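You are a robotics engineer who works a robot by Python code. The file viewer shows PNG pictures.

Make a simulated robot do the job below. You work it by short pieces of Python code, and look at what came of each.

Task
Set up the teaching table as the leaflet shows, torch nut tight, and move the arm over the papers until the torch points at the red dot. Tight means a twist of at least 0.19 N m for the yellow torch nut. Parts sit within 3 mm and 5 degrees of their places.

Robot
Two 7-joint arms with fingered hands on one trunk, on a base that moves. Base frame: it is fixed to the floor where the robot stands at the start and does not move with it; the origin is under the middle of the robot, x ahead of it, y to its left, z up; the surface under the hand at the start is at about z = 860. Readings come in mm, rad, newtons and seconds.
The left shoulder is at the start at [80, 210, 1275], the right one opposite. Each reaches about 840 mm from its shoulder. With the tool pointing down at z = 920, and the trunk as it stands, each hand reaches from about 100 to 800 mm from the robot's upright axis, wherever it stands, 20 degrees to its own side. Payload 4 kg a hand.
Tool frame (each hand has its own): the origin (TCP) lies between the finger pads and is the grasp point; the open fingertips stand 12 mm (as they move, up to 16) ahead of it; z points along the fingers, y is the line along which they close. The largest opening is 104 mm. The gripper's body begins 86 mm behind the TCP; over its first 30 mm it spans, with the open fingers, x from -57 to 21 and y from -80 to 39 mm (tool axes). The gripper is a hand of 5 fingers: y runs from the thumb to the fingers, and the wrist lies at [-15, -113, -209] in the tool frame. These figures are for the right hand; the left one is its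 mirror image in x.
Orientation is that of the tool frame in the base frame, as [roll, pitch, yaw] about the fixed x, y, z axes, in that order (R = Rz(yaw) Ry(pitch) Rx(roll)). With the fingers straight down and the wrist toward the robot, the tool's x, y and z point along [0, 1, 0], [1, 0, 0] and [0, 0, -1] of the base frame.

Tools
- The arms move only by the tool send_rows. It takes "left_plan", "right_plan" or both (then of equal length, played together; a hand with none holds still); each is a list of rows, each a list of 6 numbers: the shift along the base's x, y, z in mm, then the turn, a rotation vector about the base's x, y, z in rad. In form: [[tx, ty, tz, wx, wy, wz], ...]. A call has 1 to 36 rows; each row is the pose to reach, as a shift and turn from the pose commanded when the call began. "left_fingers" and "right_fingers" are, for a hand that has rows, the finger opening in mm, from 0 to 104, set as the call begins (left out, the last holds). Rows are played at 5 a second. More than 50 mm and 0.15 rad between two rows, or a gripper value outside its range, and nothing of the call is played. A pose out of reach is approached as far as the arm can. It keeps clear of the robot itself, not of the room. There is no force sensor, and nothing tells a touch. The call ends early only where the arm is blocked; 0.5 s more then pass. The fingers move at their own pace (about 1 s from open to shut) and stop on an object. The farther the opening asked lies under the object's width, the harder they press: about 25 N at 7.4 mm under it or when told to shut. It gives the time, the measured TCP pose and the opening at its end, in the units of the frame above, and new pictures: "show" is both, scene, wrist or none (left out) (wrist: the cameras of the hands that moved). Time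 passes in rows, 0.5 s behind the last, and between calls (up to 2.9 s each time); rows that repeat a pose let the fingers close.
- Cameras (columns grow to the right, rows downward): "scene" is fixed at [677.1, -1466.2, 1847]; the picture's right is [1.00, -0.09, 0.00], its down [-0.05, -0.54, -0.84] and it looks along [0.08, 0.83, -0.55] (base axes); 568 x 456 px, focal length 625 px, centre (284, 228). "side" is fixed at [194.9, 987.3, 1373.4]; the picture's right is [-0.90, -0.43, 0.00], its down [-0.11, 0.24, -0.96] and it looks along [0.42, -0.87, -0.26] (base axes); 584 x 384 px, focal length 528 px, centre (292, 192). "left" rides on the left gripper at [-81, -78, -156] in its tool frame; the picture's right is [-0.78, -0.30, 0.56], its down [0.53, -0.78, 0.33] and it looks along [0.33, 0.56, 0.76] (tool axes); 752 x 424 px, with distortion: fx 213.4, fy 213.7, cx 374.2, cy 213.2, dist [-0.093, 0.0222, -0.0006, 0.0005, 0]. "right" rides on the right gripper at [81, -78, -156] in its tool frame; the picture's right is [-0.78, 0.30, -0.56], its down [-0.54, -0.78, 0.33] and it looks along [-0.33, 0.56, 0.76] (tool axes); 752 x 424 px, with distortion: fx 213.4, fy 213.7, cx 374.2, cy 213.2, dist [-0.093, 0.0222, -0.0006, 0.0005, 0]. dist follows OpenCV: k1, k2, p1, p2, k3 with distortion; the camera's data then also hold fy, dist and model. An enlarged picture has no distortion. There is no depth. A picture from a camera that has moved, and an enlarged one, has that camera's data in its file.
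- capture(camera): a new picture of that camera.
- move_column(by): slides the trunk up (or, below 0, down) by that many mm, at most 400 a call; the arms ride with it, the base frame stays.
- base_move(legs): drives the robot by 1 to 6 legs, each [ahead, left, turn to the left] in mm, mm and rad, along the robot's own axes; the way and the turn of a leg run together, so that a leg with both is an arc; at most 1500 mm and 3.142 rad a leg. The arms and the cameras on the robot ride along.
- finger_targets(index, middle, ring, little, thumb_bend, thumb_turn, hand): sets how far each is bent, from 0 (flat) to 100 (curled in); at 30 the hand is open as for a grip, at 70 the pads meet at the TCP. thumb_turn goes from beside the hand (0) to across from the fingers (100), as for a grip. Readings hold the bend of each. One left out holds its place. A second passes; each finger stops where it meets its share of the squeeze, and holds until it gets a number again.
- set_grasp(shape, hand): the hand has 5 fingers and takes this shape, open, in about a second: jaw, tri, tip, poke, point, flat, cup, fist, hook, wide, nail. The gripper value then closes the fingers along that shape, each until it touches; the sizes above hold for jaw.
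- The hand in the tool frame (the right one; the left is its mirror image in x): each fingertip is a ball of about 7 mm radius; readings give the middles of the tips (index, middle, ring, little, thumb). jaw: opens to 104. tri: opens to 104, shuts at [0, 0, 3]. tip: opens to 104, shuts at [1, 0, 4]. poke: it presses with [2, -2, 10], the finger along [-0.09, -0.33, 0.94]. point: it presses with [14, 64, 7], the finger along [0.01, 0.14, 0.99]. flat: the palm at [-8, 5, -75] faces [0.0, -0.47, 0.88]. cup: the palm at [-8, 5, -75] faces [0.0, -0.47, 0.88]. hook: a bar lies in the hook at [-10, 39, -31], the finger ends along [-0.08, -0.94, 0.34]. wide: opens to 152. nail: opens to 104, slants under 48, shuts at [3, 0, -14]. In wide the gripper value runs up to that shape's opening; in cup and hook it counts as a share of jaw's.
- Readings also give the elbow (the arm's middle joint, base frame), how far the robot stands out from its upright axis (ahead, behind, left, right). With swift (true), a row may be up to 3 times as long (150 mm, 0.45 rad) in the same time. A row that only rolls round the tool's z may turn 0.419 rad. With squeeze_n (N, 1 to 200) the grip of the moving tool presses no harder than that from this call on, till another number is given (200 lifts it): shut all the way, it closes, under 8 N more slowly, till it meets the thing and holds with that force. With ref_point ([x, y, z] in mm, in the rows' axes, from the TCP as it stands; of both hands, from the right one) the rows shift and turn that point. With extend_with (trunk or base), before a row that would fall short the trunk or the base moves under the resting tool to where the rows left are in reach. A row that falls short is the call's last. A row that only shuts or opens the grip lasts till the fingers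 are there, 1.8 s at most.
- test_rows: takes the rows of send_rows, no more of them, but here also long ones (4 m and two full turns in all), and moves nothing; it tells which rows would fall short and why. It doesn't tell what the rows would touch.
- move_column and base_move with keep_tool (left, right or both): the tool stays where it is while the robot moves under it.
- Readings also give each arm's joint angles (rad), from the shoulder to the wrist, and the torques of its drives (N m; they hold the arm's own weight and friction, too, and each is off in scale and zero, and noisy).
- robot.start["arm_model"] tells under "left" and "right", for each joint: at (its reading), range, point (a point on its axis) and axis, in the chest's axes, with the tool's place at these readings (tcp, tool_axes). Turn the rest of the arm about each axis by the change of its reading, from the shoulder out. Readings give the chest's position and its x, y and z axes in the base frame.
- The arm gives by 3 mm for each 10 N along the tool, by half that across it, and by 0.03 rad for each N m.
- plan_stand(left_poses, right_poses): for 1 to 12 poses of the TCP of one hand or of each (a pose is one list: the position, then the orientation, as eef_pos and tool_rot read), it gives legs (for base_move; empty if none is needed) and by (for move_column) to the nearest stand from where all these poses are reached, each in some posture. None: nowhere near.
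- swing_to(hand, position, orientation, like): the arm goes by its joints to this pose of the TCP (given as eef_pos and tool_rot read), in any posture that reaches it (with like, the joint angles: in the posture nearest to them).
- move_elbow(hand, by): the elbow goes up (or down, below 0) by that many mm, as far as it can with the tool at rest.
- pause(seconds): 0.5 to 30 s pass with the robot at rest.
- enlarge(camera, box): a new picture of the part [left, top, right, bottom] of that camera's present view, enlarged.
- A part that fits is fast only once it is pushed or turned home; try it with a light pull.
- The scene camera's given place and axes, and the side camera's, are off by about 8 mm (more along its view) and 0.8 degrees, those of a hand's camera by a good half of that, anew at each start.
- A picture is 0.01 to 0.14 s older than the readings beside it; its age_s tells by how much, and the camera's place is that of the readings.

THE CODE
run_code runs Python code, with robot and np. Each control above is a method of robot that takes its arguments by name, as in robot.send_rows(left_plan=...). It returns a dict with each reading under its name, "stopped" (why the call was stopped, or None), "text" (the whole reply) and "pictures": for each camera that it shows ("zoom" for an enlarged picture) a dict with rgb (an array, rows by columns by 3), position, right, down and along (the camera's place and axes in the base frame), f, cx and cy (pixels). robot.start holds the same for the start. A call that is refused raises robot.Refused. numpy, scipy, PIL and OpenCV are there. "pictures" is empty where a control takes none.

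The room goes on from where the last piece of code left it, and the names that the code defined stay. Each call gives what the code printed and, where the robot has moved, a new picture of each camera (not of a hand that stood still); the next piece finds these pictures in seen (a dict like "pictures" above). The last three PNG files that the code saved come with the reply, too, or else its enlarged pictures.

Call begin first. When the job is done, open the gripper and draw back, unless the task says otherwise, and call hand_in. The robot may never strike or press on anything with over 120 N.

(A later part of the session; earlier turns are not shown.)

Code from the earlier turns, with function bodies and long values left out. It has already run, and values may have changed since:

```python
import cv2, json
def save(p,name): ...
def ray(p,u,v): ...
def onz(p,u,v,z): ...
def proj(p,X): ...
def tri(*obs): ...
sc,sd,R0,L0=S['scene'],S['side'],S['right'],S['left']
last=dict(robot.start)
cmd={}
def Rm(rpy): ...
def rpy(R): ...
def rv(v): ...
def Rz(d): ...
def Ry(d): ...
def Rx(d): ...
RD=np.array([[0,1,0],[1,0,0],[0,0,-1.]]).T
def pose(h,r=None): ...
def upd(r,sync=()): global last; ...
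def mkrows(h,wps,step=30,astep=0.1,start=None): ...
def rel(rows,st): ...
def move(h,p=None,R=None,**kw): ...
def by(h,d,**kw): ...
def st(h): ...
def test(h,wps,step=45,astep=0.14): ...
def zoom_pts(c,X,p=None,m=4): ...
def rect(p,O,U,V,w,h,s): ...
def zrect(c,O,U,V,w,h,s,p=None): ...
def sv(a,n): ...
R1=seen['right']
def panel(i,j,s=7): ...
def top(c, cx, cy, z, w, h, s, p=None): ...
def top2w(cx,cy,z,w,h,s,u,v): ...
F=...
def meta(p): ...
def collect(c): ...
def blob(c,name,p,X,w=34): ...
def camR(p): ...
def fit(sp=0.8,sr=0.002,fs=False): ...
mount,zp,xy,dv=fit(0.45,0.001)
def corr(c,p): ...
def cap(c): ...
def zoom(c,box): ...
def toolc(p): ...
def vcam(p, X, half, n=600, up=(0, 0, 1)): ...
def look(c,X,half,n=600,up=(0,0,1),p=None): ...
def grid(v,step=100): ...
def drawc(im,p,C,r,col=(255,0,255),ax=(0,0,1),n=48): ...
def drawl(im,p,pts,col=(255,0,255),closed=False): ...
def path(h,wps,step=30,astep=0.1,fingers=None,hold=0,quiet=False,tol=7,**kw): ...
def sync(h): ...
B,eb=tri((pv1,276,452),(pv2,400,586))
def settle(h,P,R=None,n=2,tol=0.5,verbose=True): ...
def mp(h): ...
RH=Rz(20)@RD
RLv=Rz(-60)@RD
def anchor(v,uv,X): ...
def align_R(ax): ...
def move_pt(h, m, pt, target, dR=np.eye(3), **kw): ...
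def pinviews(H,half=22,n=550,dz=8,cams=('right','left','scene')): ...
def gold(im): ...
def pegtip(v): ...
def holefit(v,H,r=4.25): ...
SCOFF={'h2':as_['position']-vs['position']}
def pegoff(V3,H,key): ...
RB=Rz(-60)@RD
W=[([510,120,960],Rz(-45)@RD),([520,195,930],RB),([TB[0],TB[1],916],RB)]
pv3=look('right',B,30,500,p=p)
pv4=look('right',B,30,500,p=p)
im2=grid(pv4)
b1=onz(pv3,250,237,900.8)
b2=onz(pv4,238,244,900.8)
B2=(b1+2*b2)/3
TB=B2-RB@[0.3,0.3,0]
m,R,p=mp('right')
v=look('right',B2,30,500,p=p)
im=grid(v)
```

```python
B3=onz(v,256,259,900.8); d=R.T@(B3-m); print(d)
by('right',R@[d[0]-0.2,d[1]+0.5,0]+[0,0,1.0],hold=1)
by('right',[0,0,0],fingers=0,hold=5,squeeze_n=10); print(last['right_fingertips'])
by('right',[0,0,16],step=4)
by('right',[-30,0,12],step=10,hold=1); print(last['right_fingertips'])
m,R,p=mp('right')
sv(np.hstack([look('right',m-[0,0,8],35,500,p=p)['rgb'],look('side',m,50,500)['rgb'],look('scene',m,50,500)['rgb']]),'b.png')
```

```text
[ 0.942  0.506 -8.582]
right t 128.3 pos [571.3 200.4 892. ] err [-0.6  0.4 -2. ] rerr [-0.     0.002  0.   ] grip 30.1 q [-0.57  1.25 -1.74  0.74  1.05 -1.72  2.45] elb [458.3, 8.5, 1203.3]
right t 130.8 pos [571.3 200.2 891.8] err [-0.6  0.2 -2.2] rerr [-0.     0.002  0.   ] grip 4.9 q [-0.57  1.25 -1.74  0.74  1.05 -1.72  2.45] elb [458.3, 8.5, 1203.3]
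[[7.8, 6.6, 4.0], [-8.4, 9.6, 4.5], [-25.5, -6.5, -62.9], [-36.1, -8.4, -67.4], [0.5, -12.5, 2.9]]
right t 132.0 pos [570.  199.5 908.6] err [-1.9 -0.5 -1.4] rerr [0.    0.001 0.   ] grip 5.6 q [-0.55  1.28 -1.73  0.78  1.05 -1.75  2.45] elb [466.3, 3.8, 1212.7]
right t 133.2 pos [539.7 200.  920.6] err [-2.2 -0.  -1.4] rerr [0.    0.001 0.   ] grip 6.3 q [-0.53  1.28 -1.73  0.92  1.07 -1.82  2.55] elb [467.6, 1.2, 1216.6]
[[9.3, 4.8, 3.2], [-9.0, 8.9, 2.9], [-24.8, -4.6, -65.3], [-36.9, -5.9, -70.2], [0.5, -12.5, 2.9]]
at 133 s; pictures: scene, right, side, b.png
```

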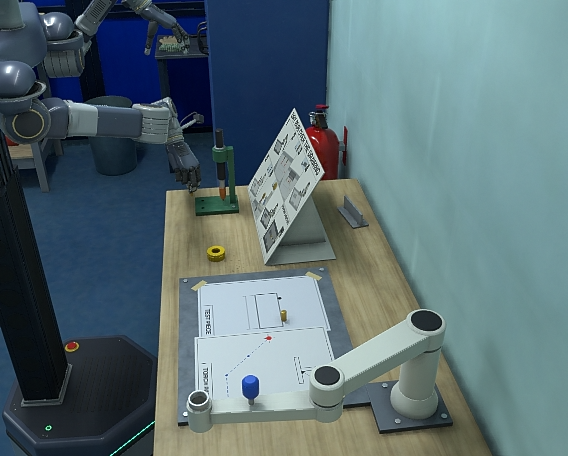

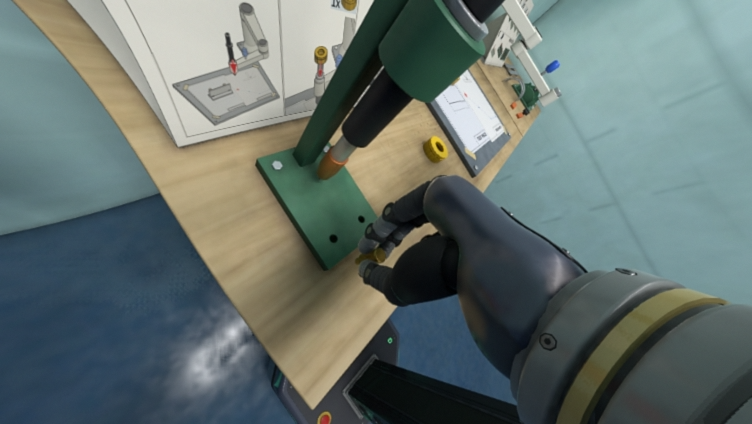

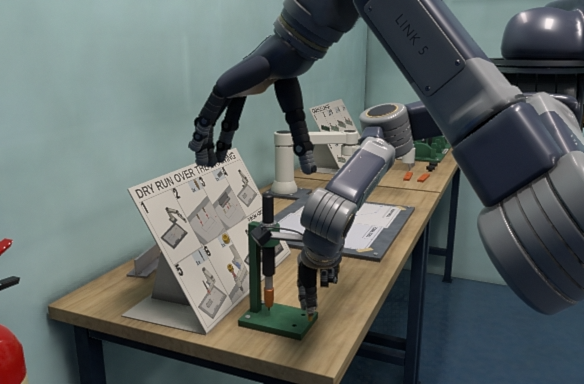

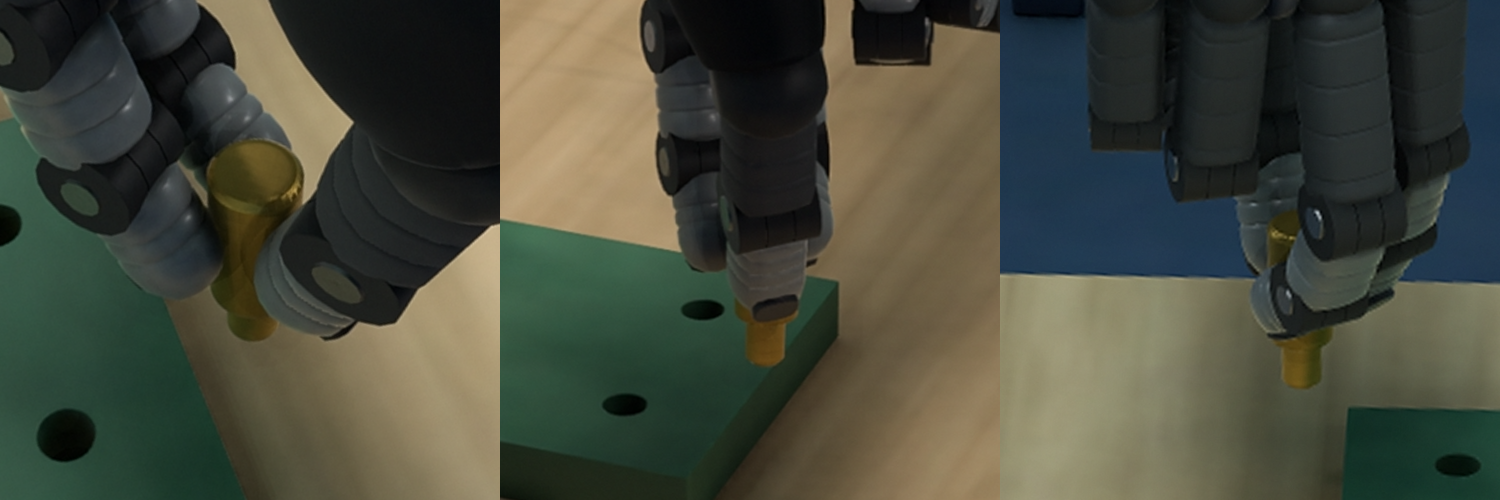

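```python
H=F['h1']
r=path('right',[([520,150,980],Rz(-45)@RD),([600,-120,1000],Rz(-5)@RD),([H[0]-20,H[1],980],RH),([H[0],H[1],925],RH)],hold=1)
r=path('left',[([480,280,1250],RD),([510,40,1180],Rz(-35)@RD),([620,-70,980],RLv)],hold=1)
m,R,V3=pinviews(H,42,600,30)
```

```text
right t 139.2 pos [ 767.6 -286.7  923.1] err [ 0.1  0.4 -1.9] rerr [0.002 0.004 0.   ] grip 3.8 q [ 0.87  1.34 -1.81  0.87  1.87 -0.64 -0.52] elb [381.9, -364.6, 1230.5]
left t 145.5 pos [618.2 -73.1 980.7] err [-1.8 -3.1  0.7] rerr [-0.     0.003  0.002] grip 103.7 q [ 0.05  1.3  -1.6   1.29  1.15 -0.84  0.29] elb [495.9, 322.4, 1213.9]
tcp [ 767.625 -287.612  923.455]
at 146 s; pictures: scene, right, left, side, a.png
```

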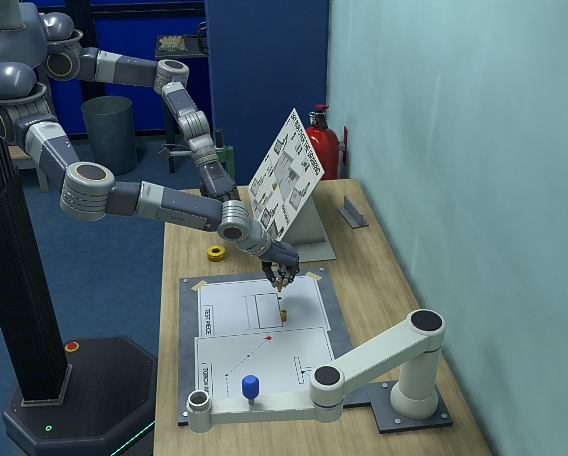

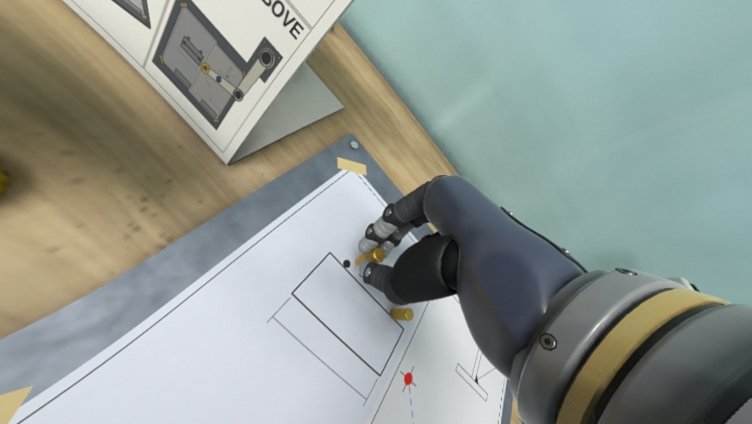

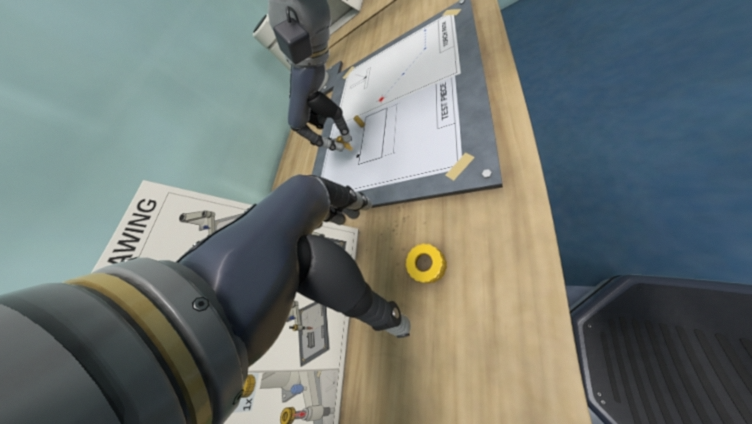

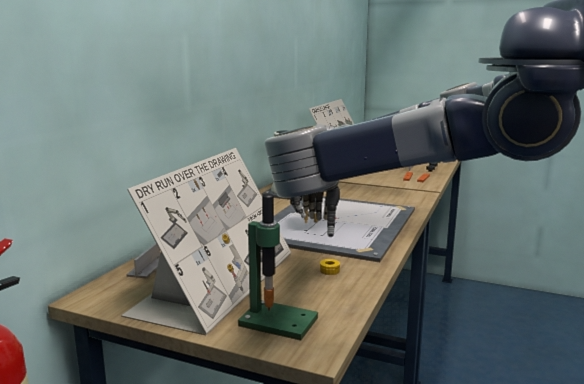

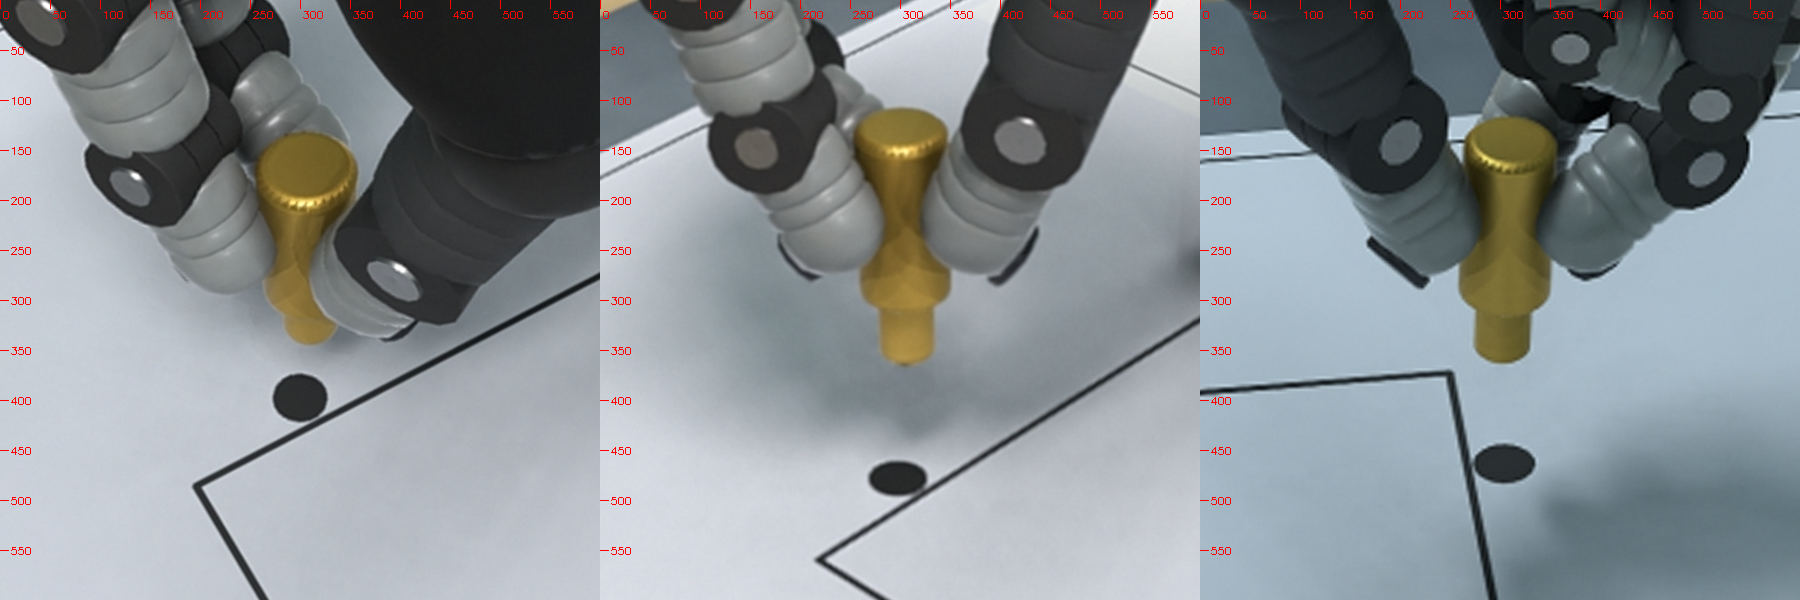

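```python
ar,al,as_=anchor(V3[0],(300,397),H),anchor(V3[1],(298,478),H),anchor(V3[2],(304,463),H)
SCOFF['h1']=as_['position']-V3[2]['position']
tp,e1=tri((ar,306,165),(al,301,128),(as_,309,139)); bt,e2=tri((ar,310,322),(al,306,350),(as_,302,346))
print(tp-H,e1,bt-H,e2,np.linalg.norm(tp-bt)); ax=(tp-bt)/np.linalg.norm(tp-bt); print(ax,np.degrees(np.arccos(ax[2])))
move_pt('right',m,bt,H+[0,0,7],align_R(ax),step=5,hold=2)
m,R,V3=pinviews(H); X=pegoff(V3,H,'h1')
```

```text
[ 0.561 -1.017 58.627] [0.2, 0.3, 0.2] [-0.374 -1.309 22.309] [0.1, 0.1, 0.1] 36.33150524893312
[0.026 0.008 1.   ] 1.5459706224742054
right t 147.4 pos [ 765.2 -287.6  908.4] err [-1.9 -1.5 -1.3] rerr [0.002 0.005 0.006] grip 3.8 q [ 0.89  1.31 -1.83  0.88  1.88 -0.59 -0.56] elb [375.0, -368.5, 1223.6]
tcp [ 765.068 -287.254  908.356]
   right [290.9 295.5] 6.94 [282.2 328.8] 4.57 210
   left [276.3 283.9] 7.52 [259.  355.6] 4.47 287
   scene [260.5 272. ] 7.32 [282.4 348.4] 0 0
peg offset [-1.848 -0.001  8.064] [0.2, 0.2, 0.1]
at 147 s; pictures: scene, right, side, a.png
```

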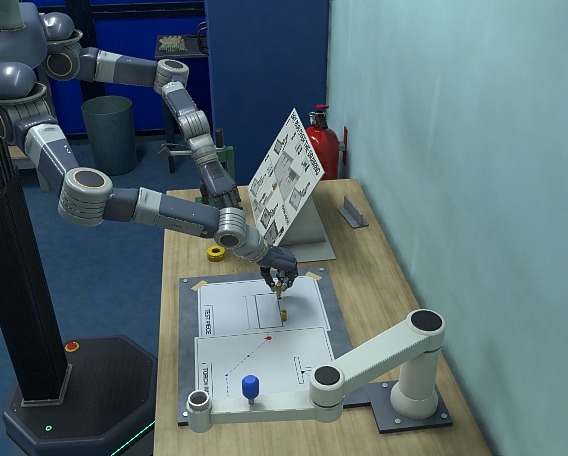

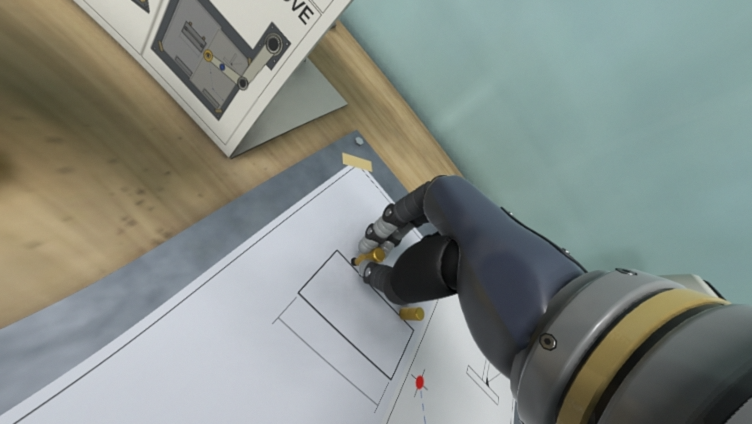

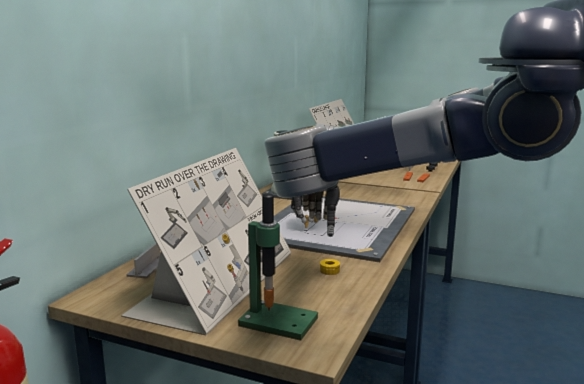

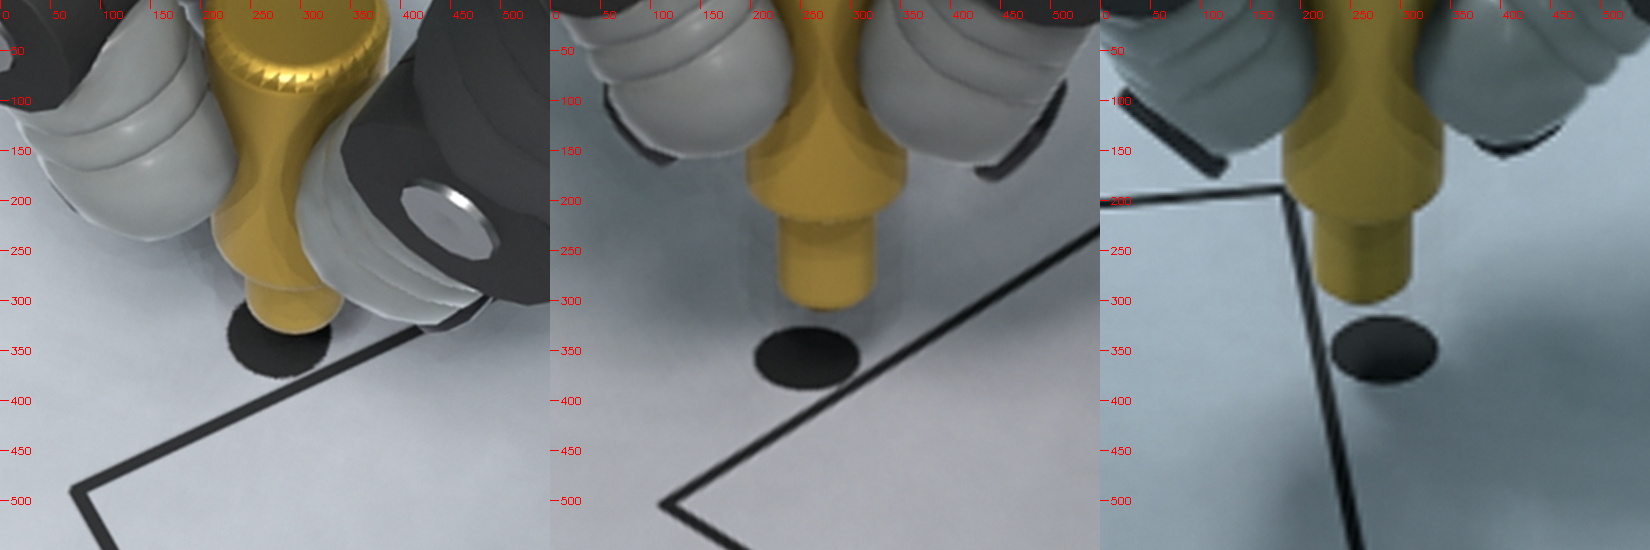

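```python
by('right',[1.7,0.45,-5.5],step=3,hold=2)
m,R,V3=pinviews(H)
```

```text
right t 148.4 pos [ 768.3 -284.4  903.9] err [-0.5  1.2 -0.3] rerr [0.002 0.005 0.006] grip 3.8 q [ 0.87  1.29 -1.82  0.85  1.88 -0.59 -0.58] elb [379.4, -364.7, 1219.5]
tcp [ 769.075 -285.118  903.263]
at 148 s; pictures: scene, right, side, a.png
```

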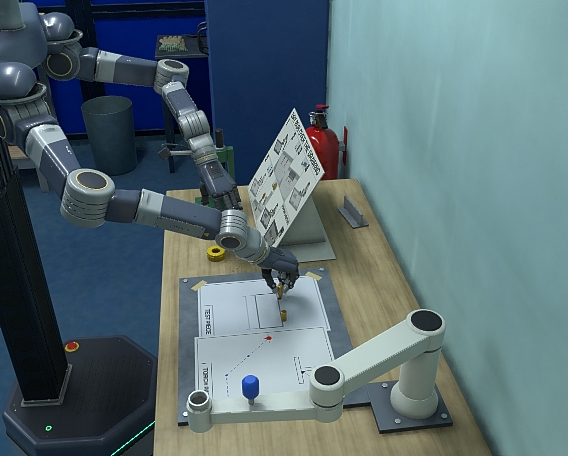

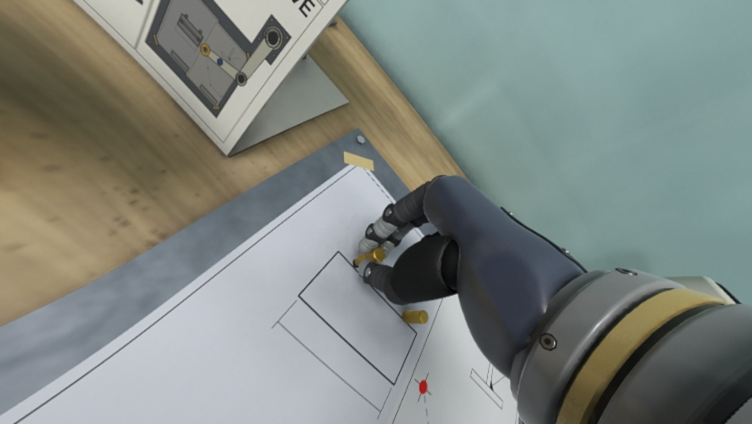

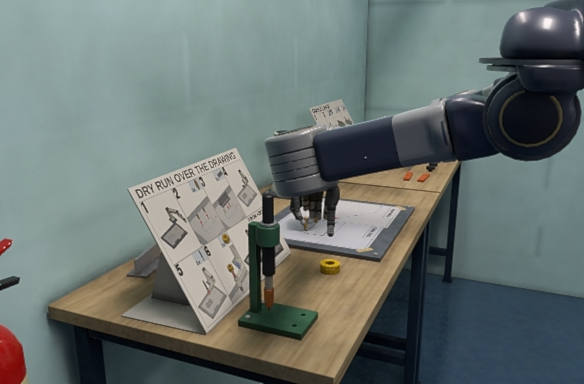

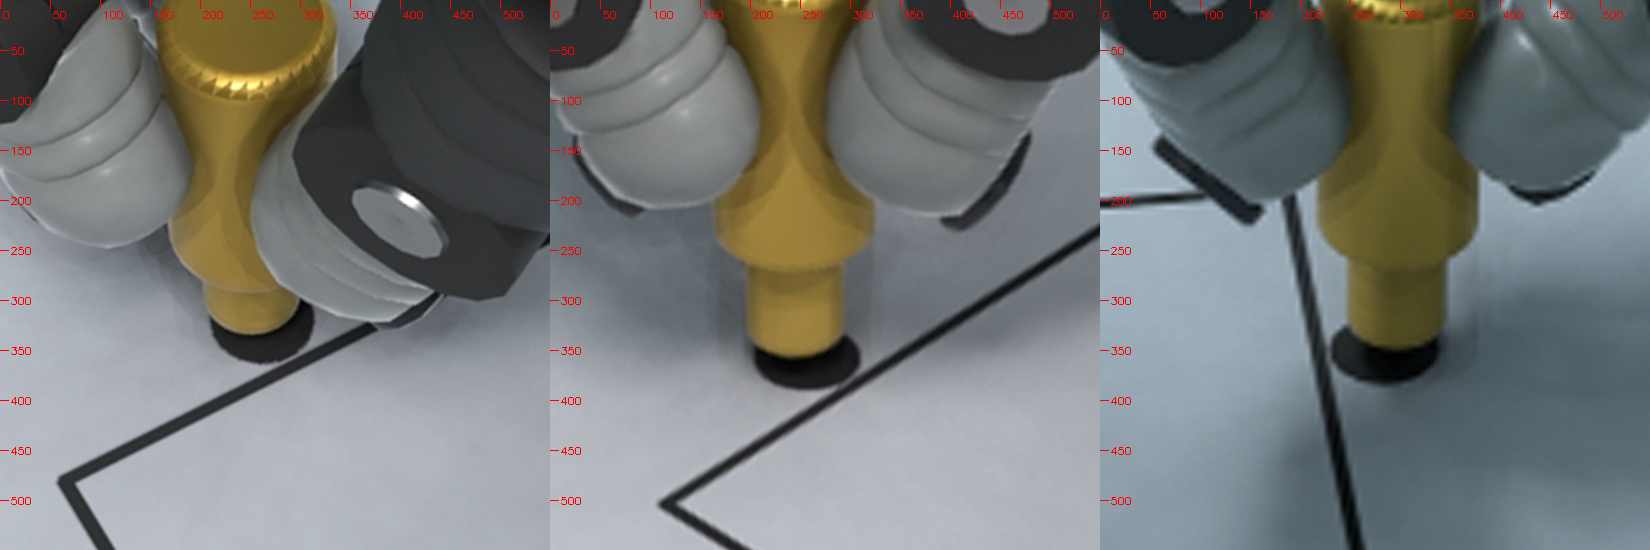

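```python
by('right',[-0.7,-0.35,-1.2],step=3,hold=2)
m,R,V3=pinviews(H)
```

```text
right t 149.1 pos [ 767.4 -286.5  901.8] err [-0.7 -0.5 -1.2] rerr [0.002 0.005 0.006] grip 3.8 q [ 0.87  1.29 -1.81  0.85  1.88 -0.59 -0.58] elb [378.9, -364.5, 1215.9]
tcp [ 767.982 -286.611  901.511]
at 149 s; pictures: scene, side, a.png
```

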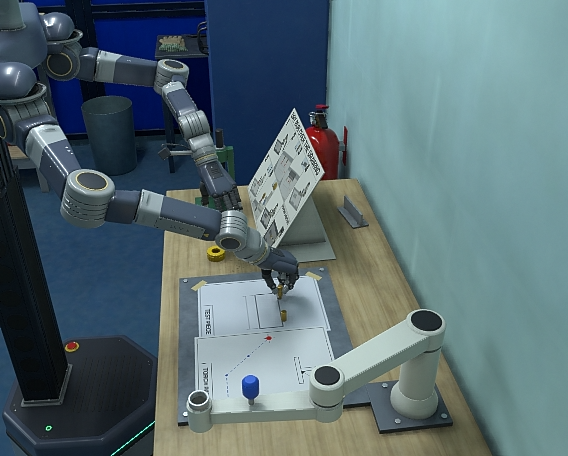

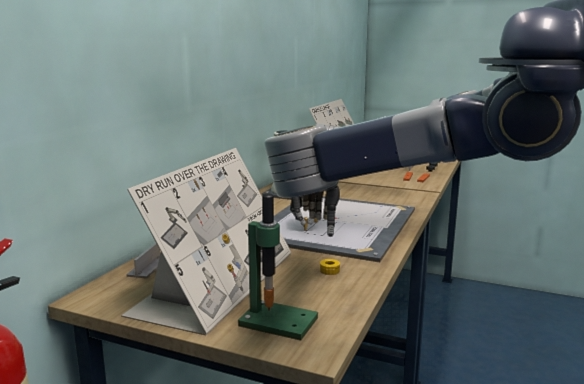

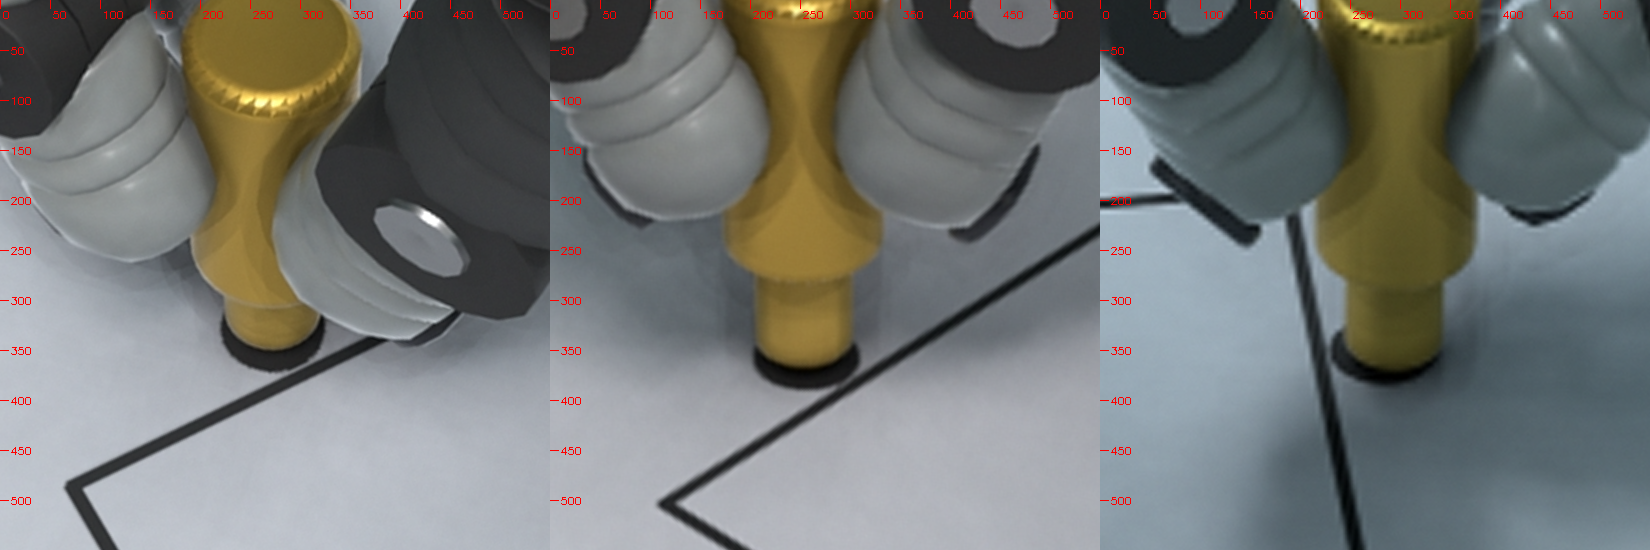

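```python
path('right',[(cmd['right'][0]+[-0.55,0.3,-0.3],None),(cmd['right'][0]+[-0.55,0.3,-5],None)],step=1.2,hold=2)
m,R,V3=pinviews(H)
```

```text
right t 150.6 pos [ 766.8 -286.2  896.7] err [-0.8 -0.5 -1.3] rerr [0.002 0.003 0.006] grip 4.1 q [ 0.88  1.27 -1.81  0.84  1.88 -0.59 -0.59] elb [374.2, -364.0, 1212.7]
tcp [ 766.962 -286.476  896.732]
at 151 s; pictures: scene, right, side, a.png
```

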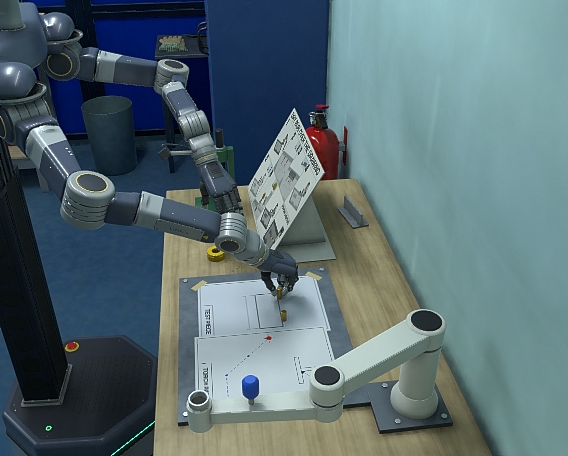

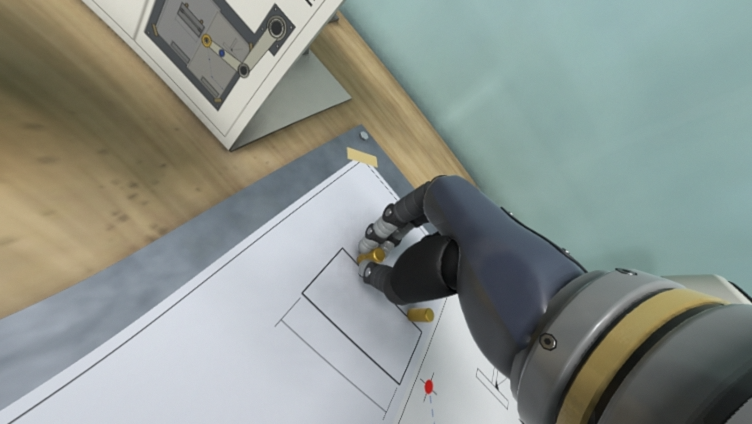

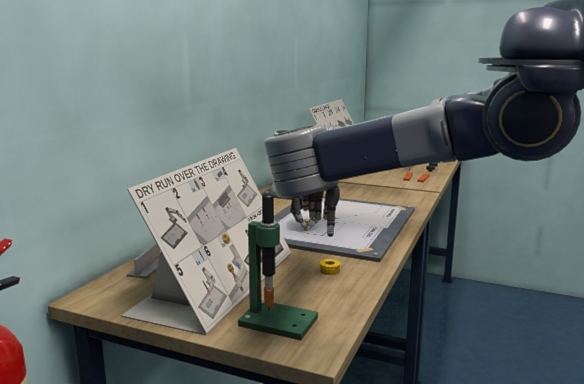

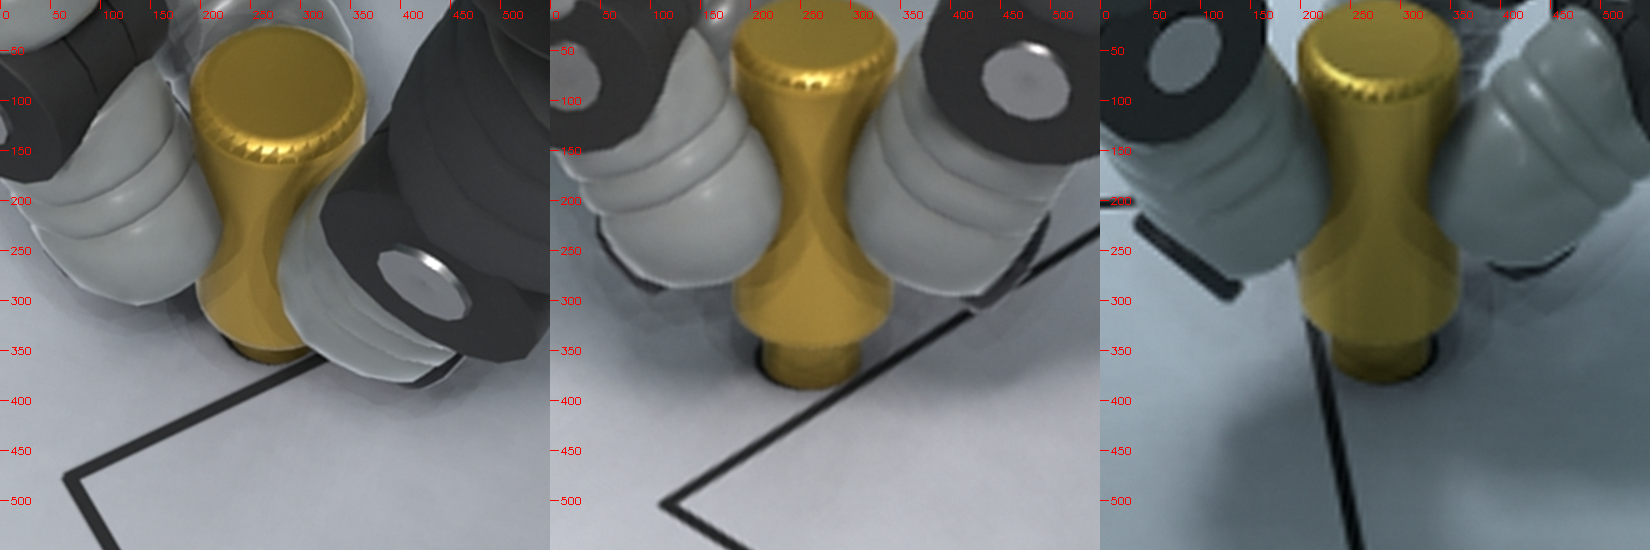

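```python
by('right',[0.3,0.1,-7.5],step=1.5,hold=2)
m,R,V3=pinviews(H); sv(np.hstack([v['rgb'] for v in V3]),'b.png')
by('right',[0,0,0],fingers=34,hold=3)
by('right',[0,0,60],step=12,hold=1)
m,R,V3=pinviews(H,30,550,12)
```

```text
right t 152.3 pos [ 766.9 -287.   891.2] err [-1.  -1.4  0.7] rerr [0.002 0.003 0.006] grip 4.2 q [ 0.87  1.26 -1.8   0.83  1.88 -0.58 -0.61] elb [376.7, -361.9, 1208.8]
tcp [ 766.319 -286.556  890.956]
right t 154.3 pos [ 766.9 -287.   890.8] err [-1.  -1.4  0.3] rerr [0.002 0.005 0.006] grip 33.5 q [ 0.87  1.26 -1.81  0.83  1.88 -0.58 -0.61] elb [376.7, -361.9, 1208.8]
right t 155.7 pos [ 766.5 -286.1  948.8] err [-1.4 -0.5 -1.7] rerr [0.002 0.005 0.006] grip 33.5 q [ 0.92  1.4  -1.83  0.96  1.88 -0.64 -0.47] elb [374.8, -382.5, 1250.5]
tcp [ 766.3   -285.575  949.773]
at 156 s; pictures: scene, right, side, b.png, a.png
```

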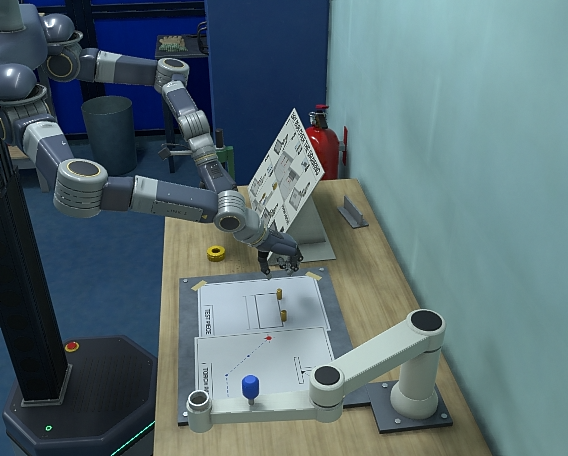

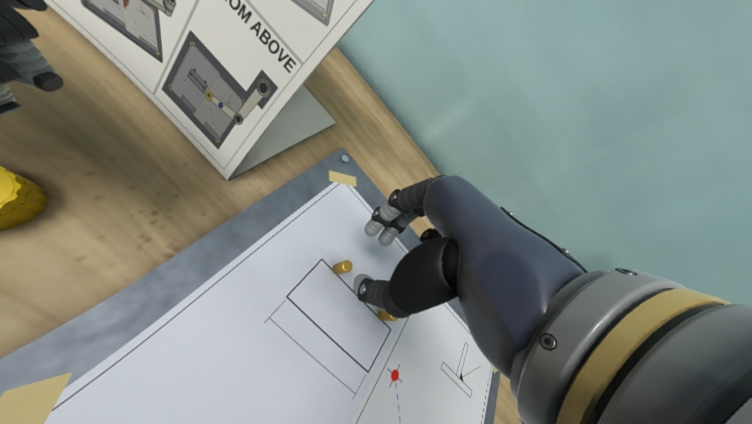

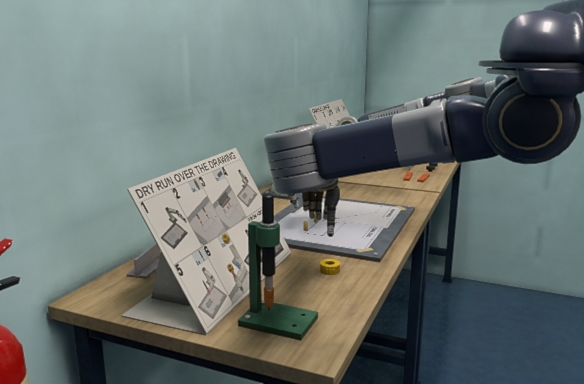

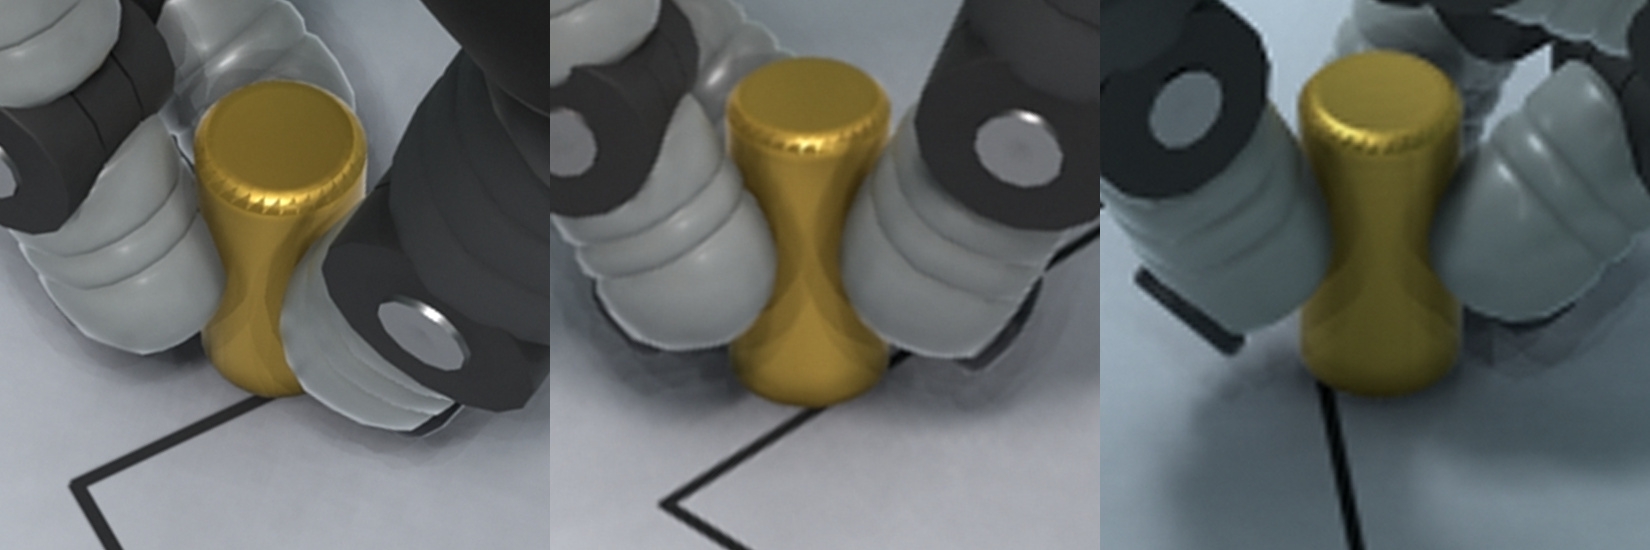

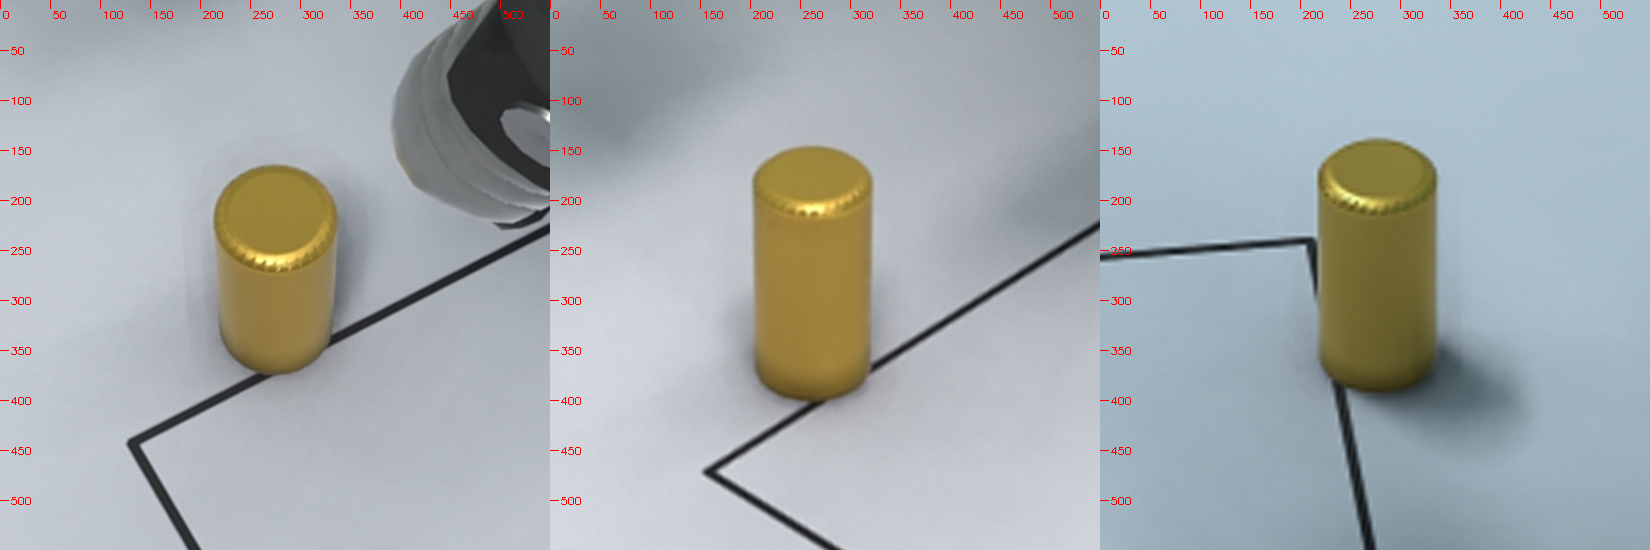

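```python
p=cap('right'); im,z=top('right',738,-330,zp,170,110,6,p); sv(grid(im),'a.png')
path('left',[([510,40,1180],Rz(-35)@RD),([480,280,1250],RD),([640,560,1300],Rz(-10)@RD)],hold=1)
LA=cap('left'); sv(cv2.resize(LA['rgb'],None,fx=2,fy=2,interpolation=cv2.INTER_CUBIC),'b.png')
move('right',[600,-250,1150],RD)
```

```text
left t 162.8 pos [ 640.1  557.3 1300.9] err [ 0.1 -2.7  0.9] rerr [-0.     0.006 -0.   ] grip 103.7 q [ 1.23  1.71 -0.89  1.1   1.56 -1.62 -0.25] elb [291.4, 576.5, 1322.6]
right t 165.7 pos [ 597.6 -252.2 1149.9] err [-2.4 -2.2 -0.1] rerr [ 0.003  0.005 -0.007] grip 33.6 q [ 1.44  1.79 -1.47  1.92  1.48 -1.03  0.58] elb [226.3, -426.3, 1358.5]
at 166 s; pictures: scene, right, left, side, a.png, b.png
```

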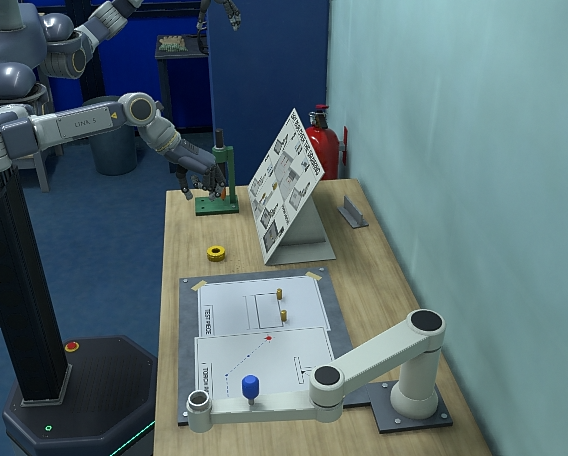

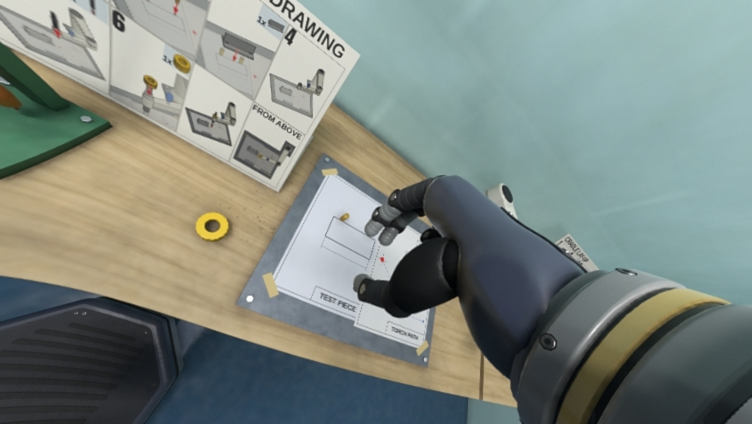

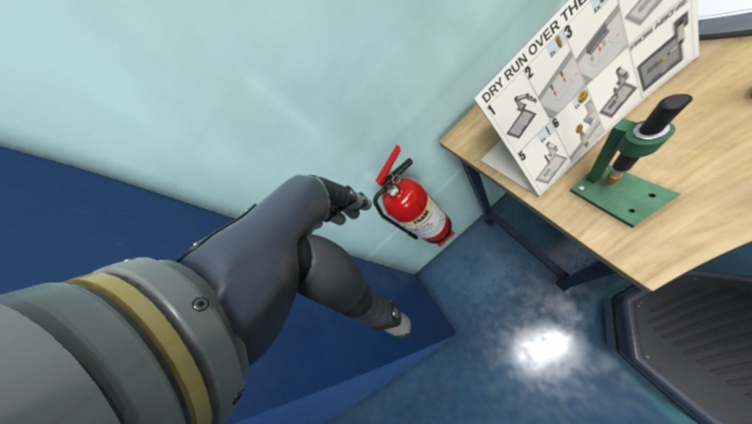

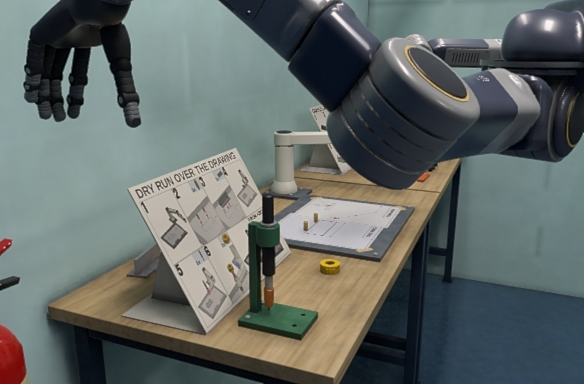

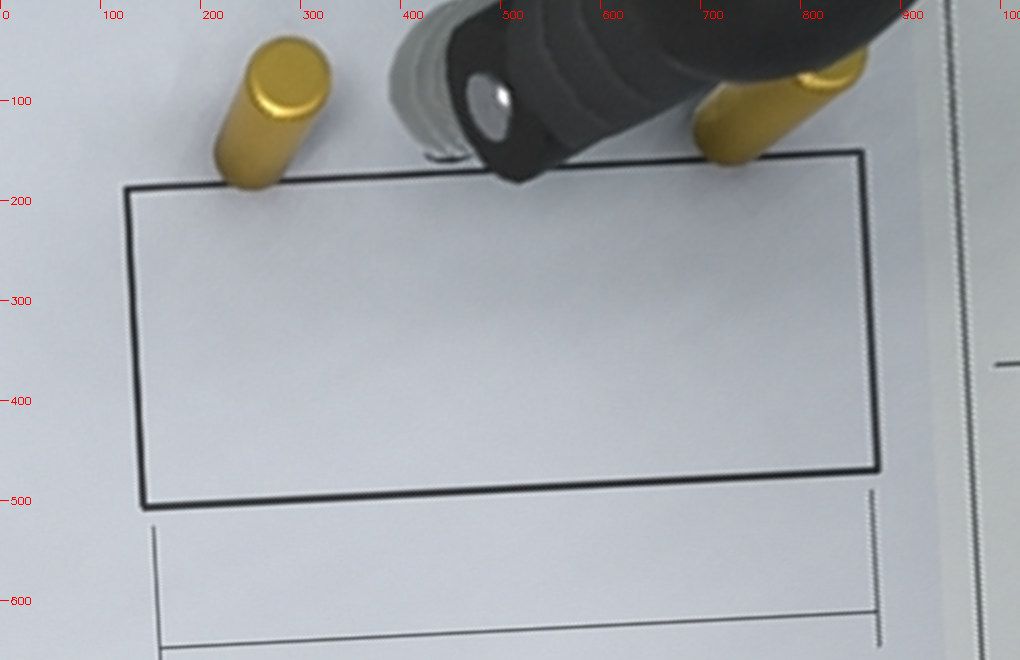

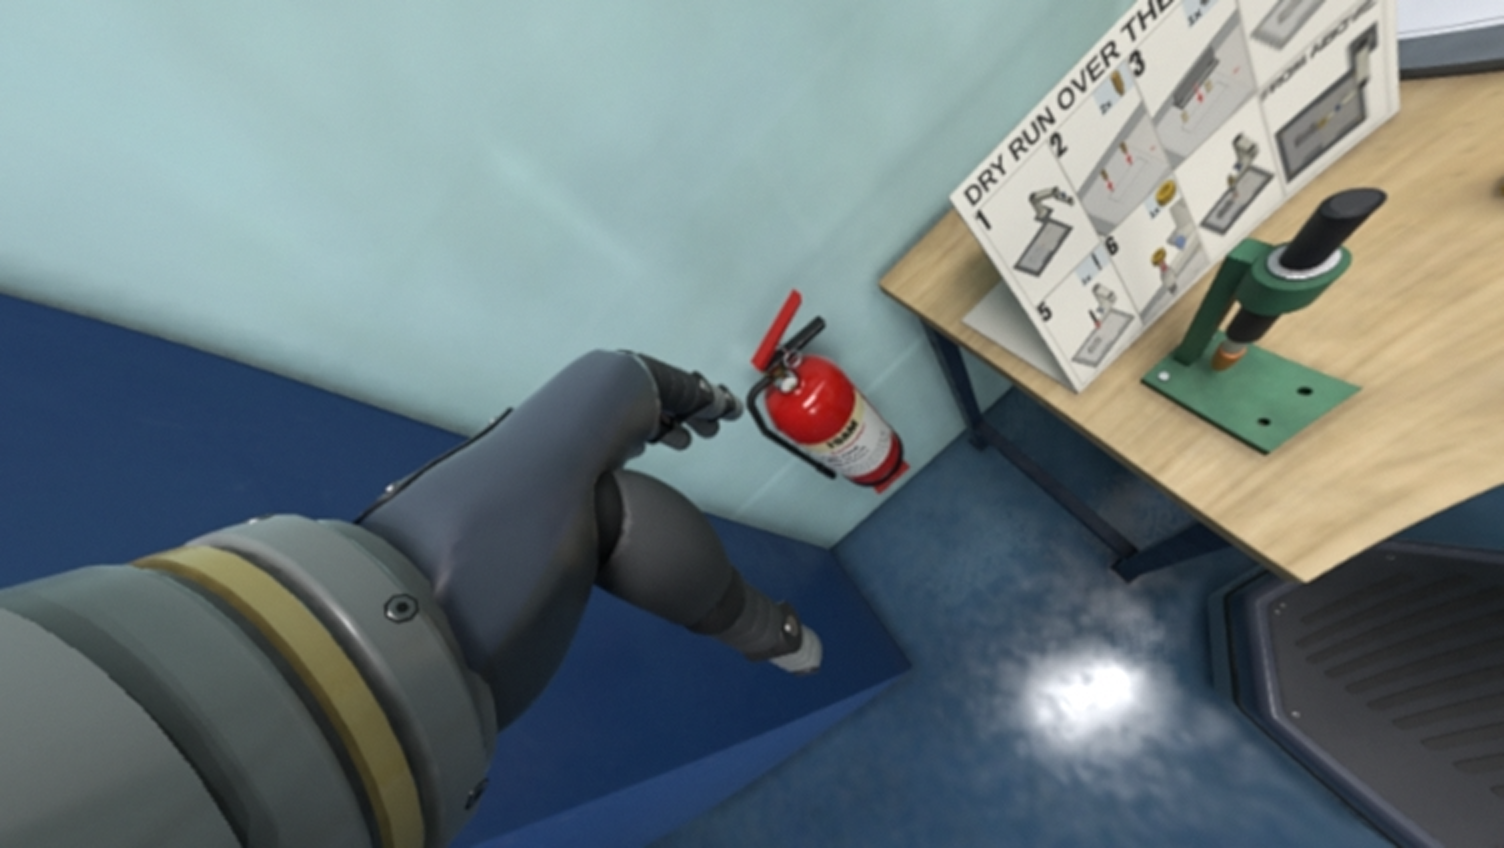

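```python
L2=lambda u,v:(LA,u/2,v/2)
print('cab wall corner',onz(LA,832/2,548/2,0),'cab corner',onz(LA,912/2,666/2,0),'cab far',onz(LA,665/2,847/2,0))
print('wall',onz(LA,960/2,435/2,0))
print('table corners',onz(LA,880/2,286/2,860),onz(LA,1308/2,582/2,860))
print('legs',onz(LA,978/2,447/2,0),onz(LA,1128/2,581/2,0))
print('leaflet bl',onz(LA,1078/2,391/2,860),'foot',onz(LA,963/2,321/2,861), 'top',tri(L2(950,197),(R1,215,46),(L0,319,144)))
print('ext handle',tri(L2(760,364),(sc,321,107)),tri(L2(797,293),(sc,322,105)), 'ext neck',tri(L2(790,370),(sc,319,118)))
print('base',onz(LA,1212/2,595/2,60),onz(LA,1213/2,690/2,60),onz(LA,1370/2,835/2,60))
sv(zoom('scene',[300,170,400,250])['rgb'],'a.png'); sv(zoom('side',[100,220,200,300])['rgb'],'b.png')
```

```text
cab wall corner [1047.228  900.144    0.   ] cab corner [606.273 889.169   0.   ] cab far [ 519.577 2053.533    0.   ]
wall [1077.207  316.492    0.   ]
table corners [1060.4    331.193  860.   ] [453.511 297.694 860.   ]
legs [1008.223  303.833    0.   ] [486.877 278.685   0.   ]
leaflet bl [714.001 280.454 860.   ] foot [898.6   297.071 861.   ] top (array([ 855.145,  295.285, 1126.36 ]), [1.3, 4.9, 5.7])
ext handle (array([ 990.74 ,  561.376, 1008.777]), [7.8, 7.8]) (array([ 980.556,  456.47 , 1062.21 ]), [3.1, 3.1]) ext neck (array([977.428, 536.932, 975.6  ]), [12.6, 12.6])
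base [379.821 181.329  60.   ] [245.299 330.63   60.   ] [ 29.262 336.907  60.   ]
at 166 s; pictures: a.png, b.png
```

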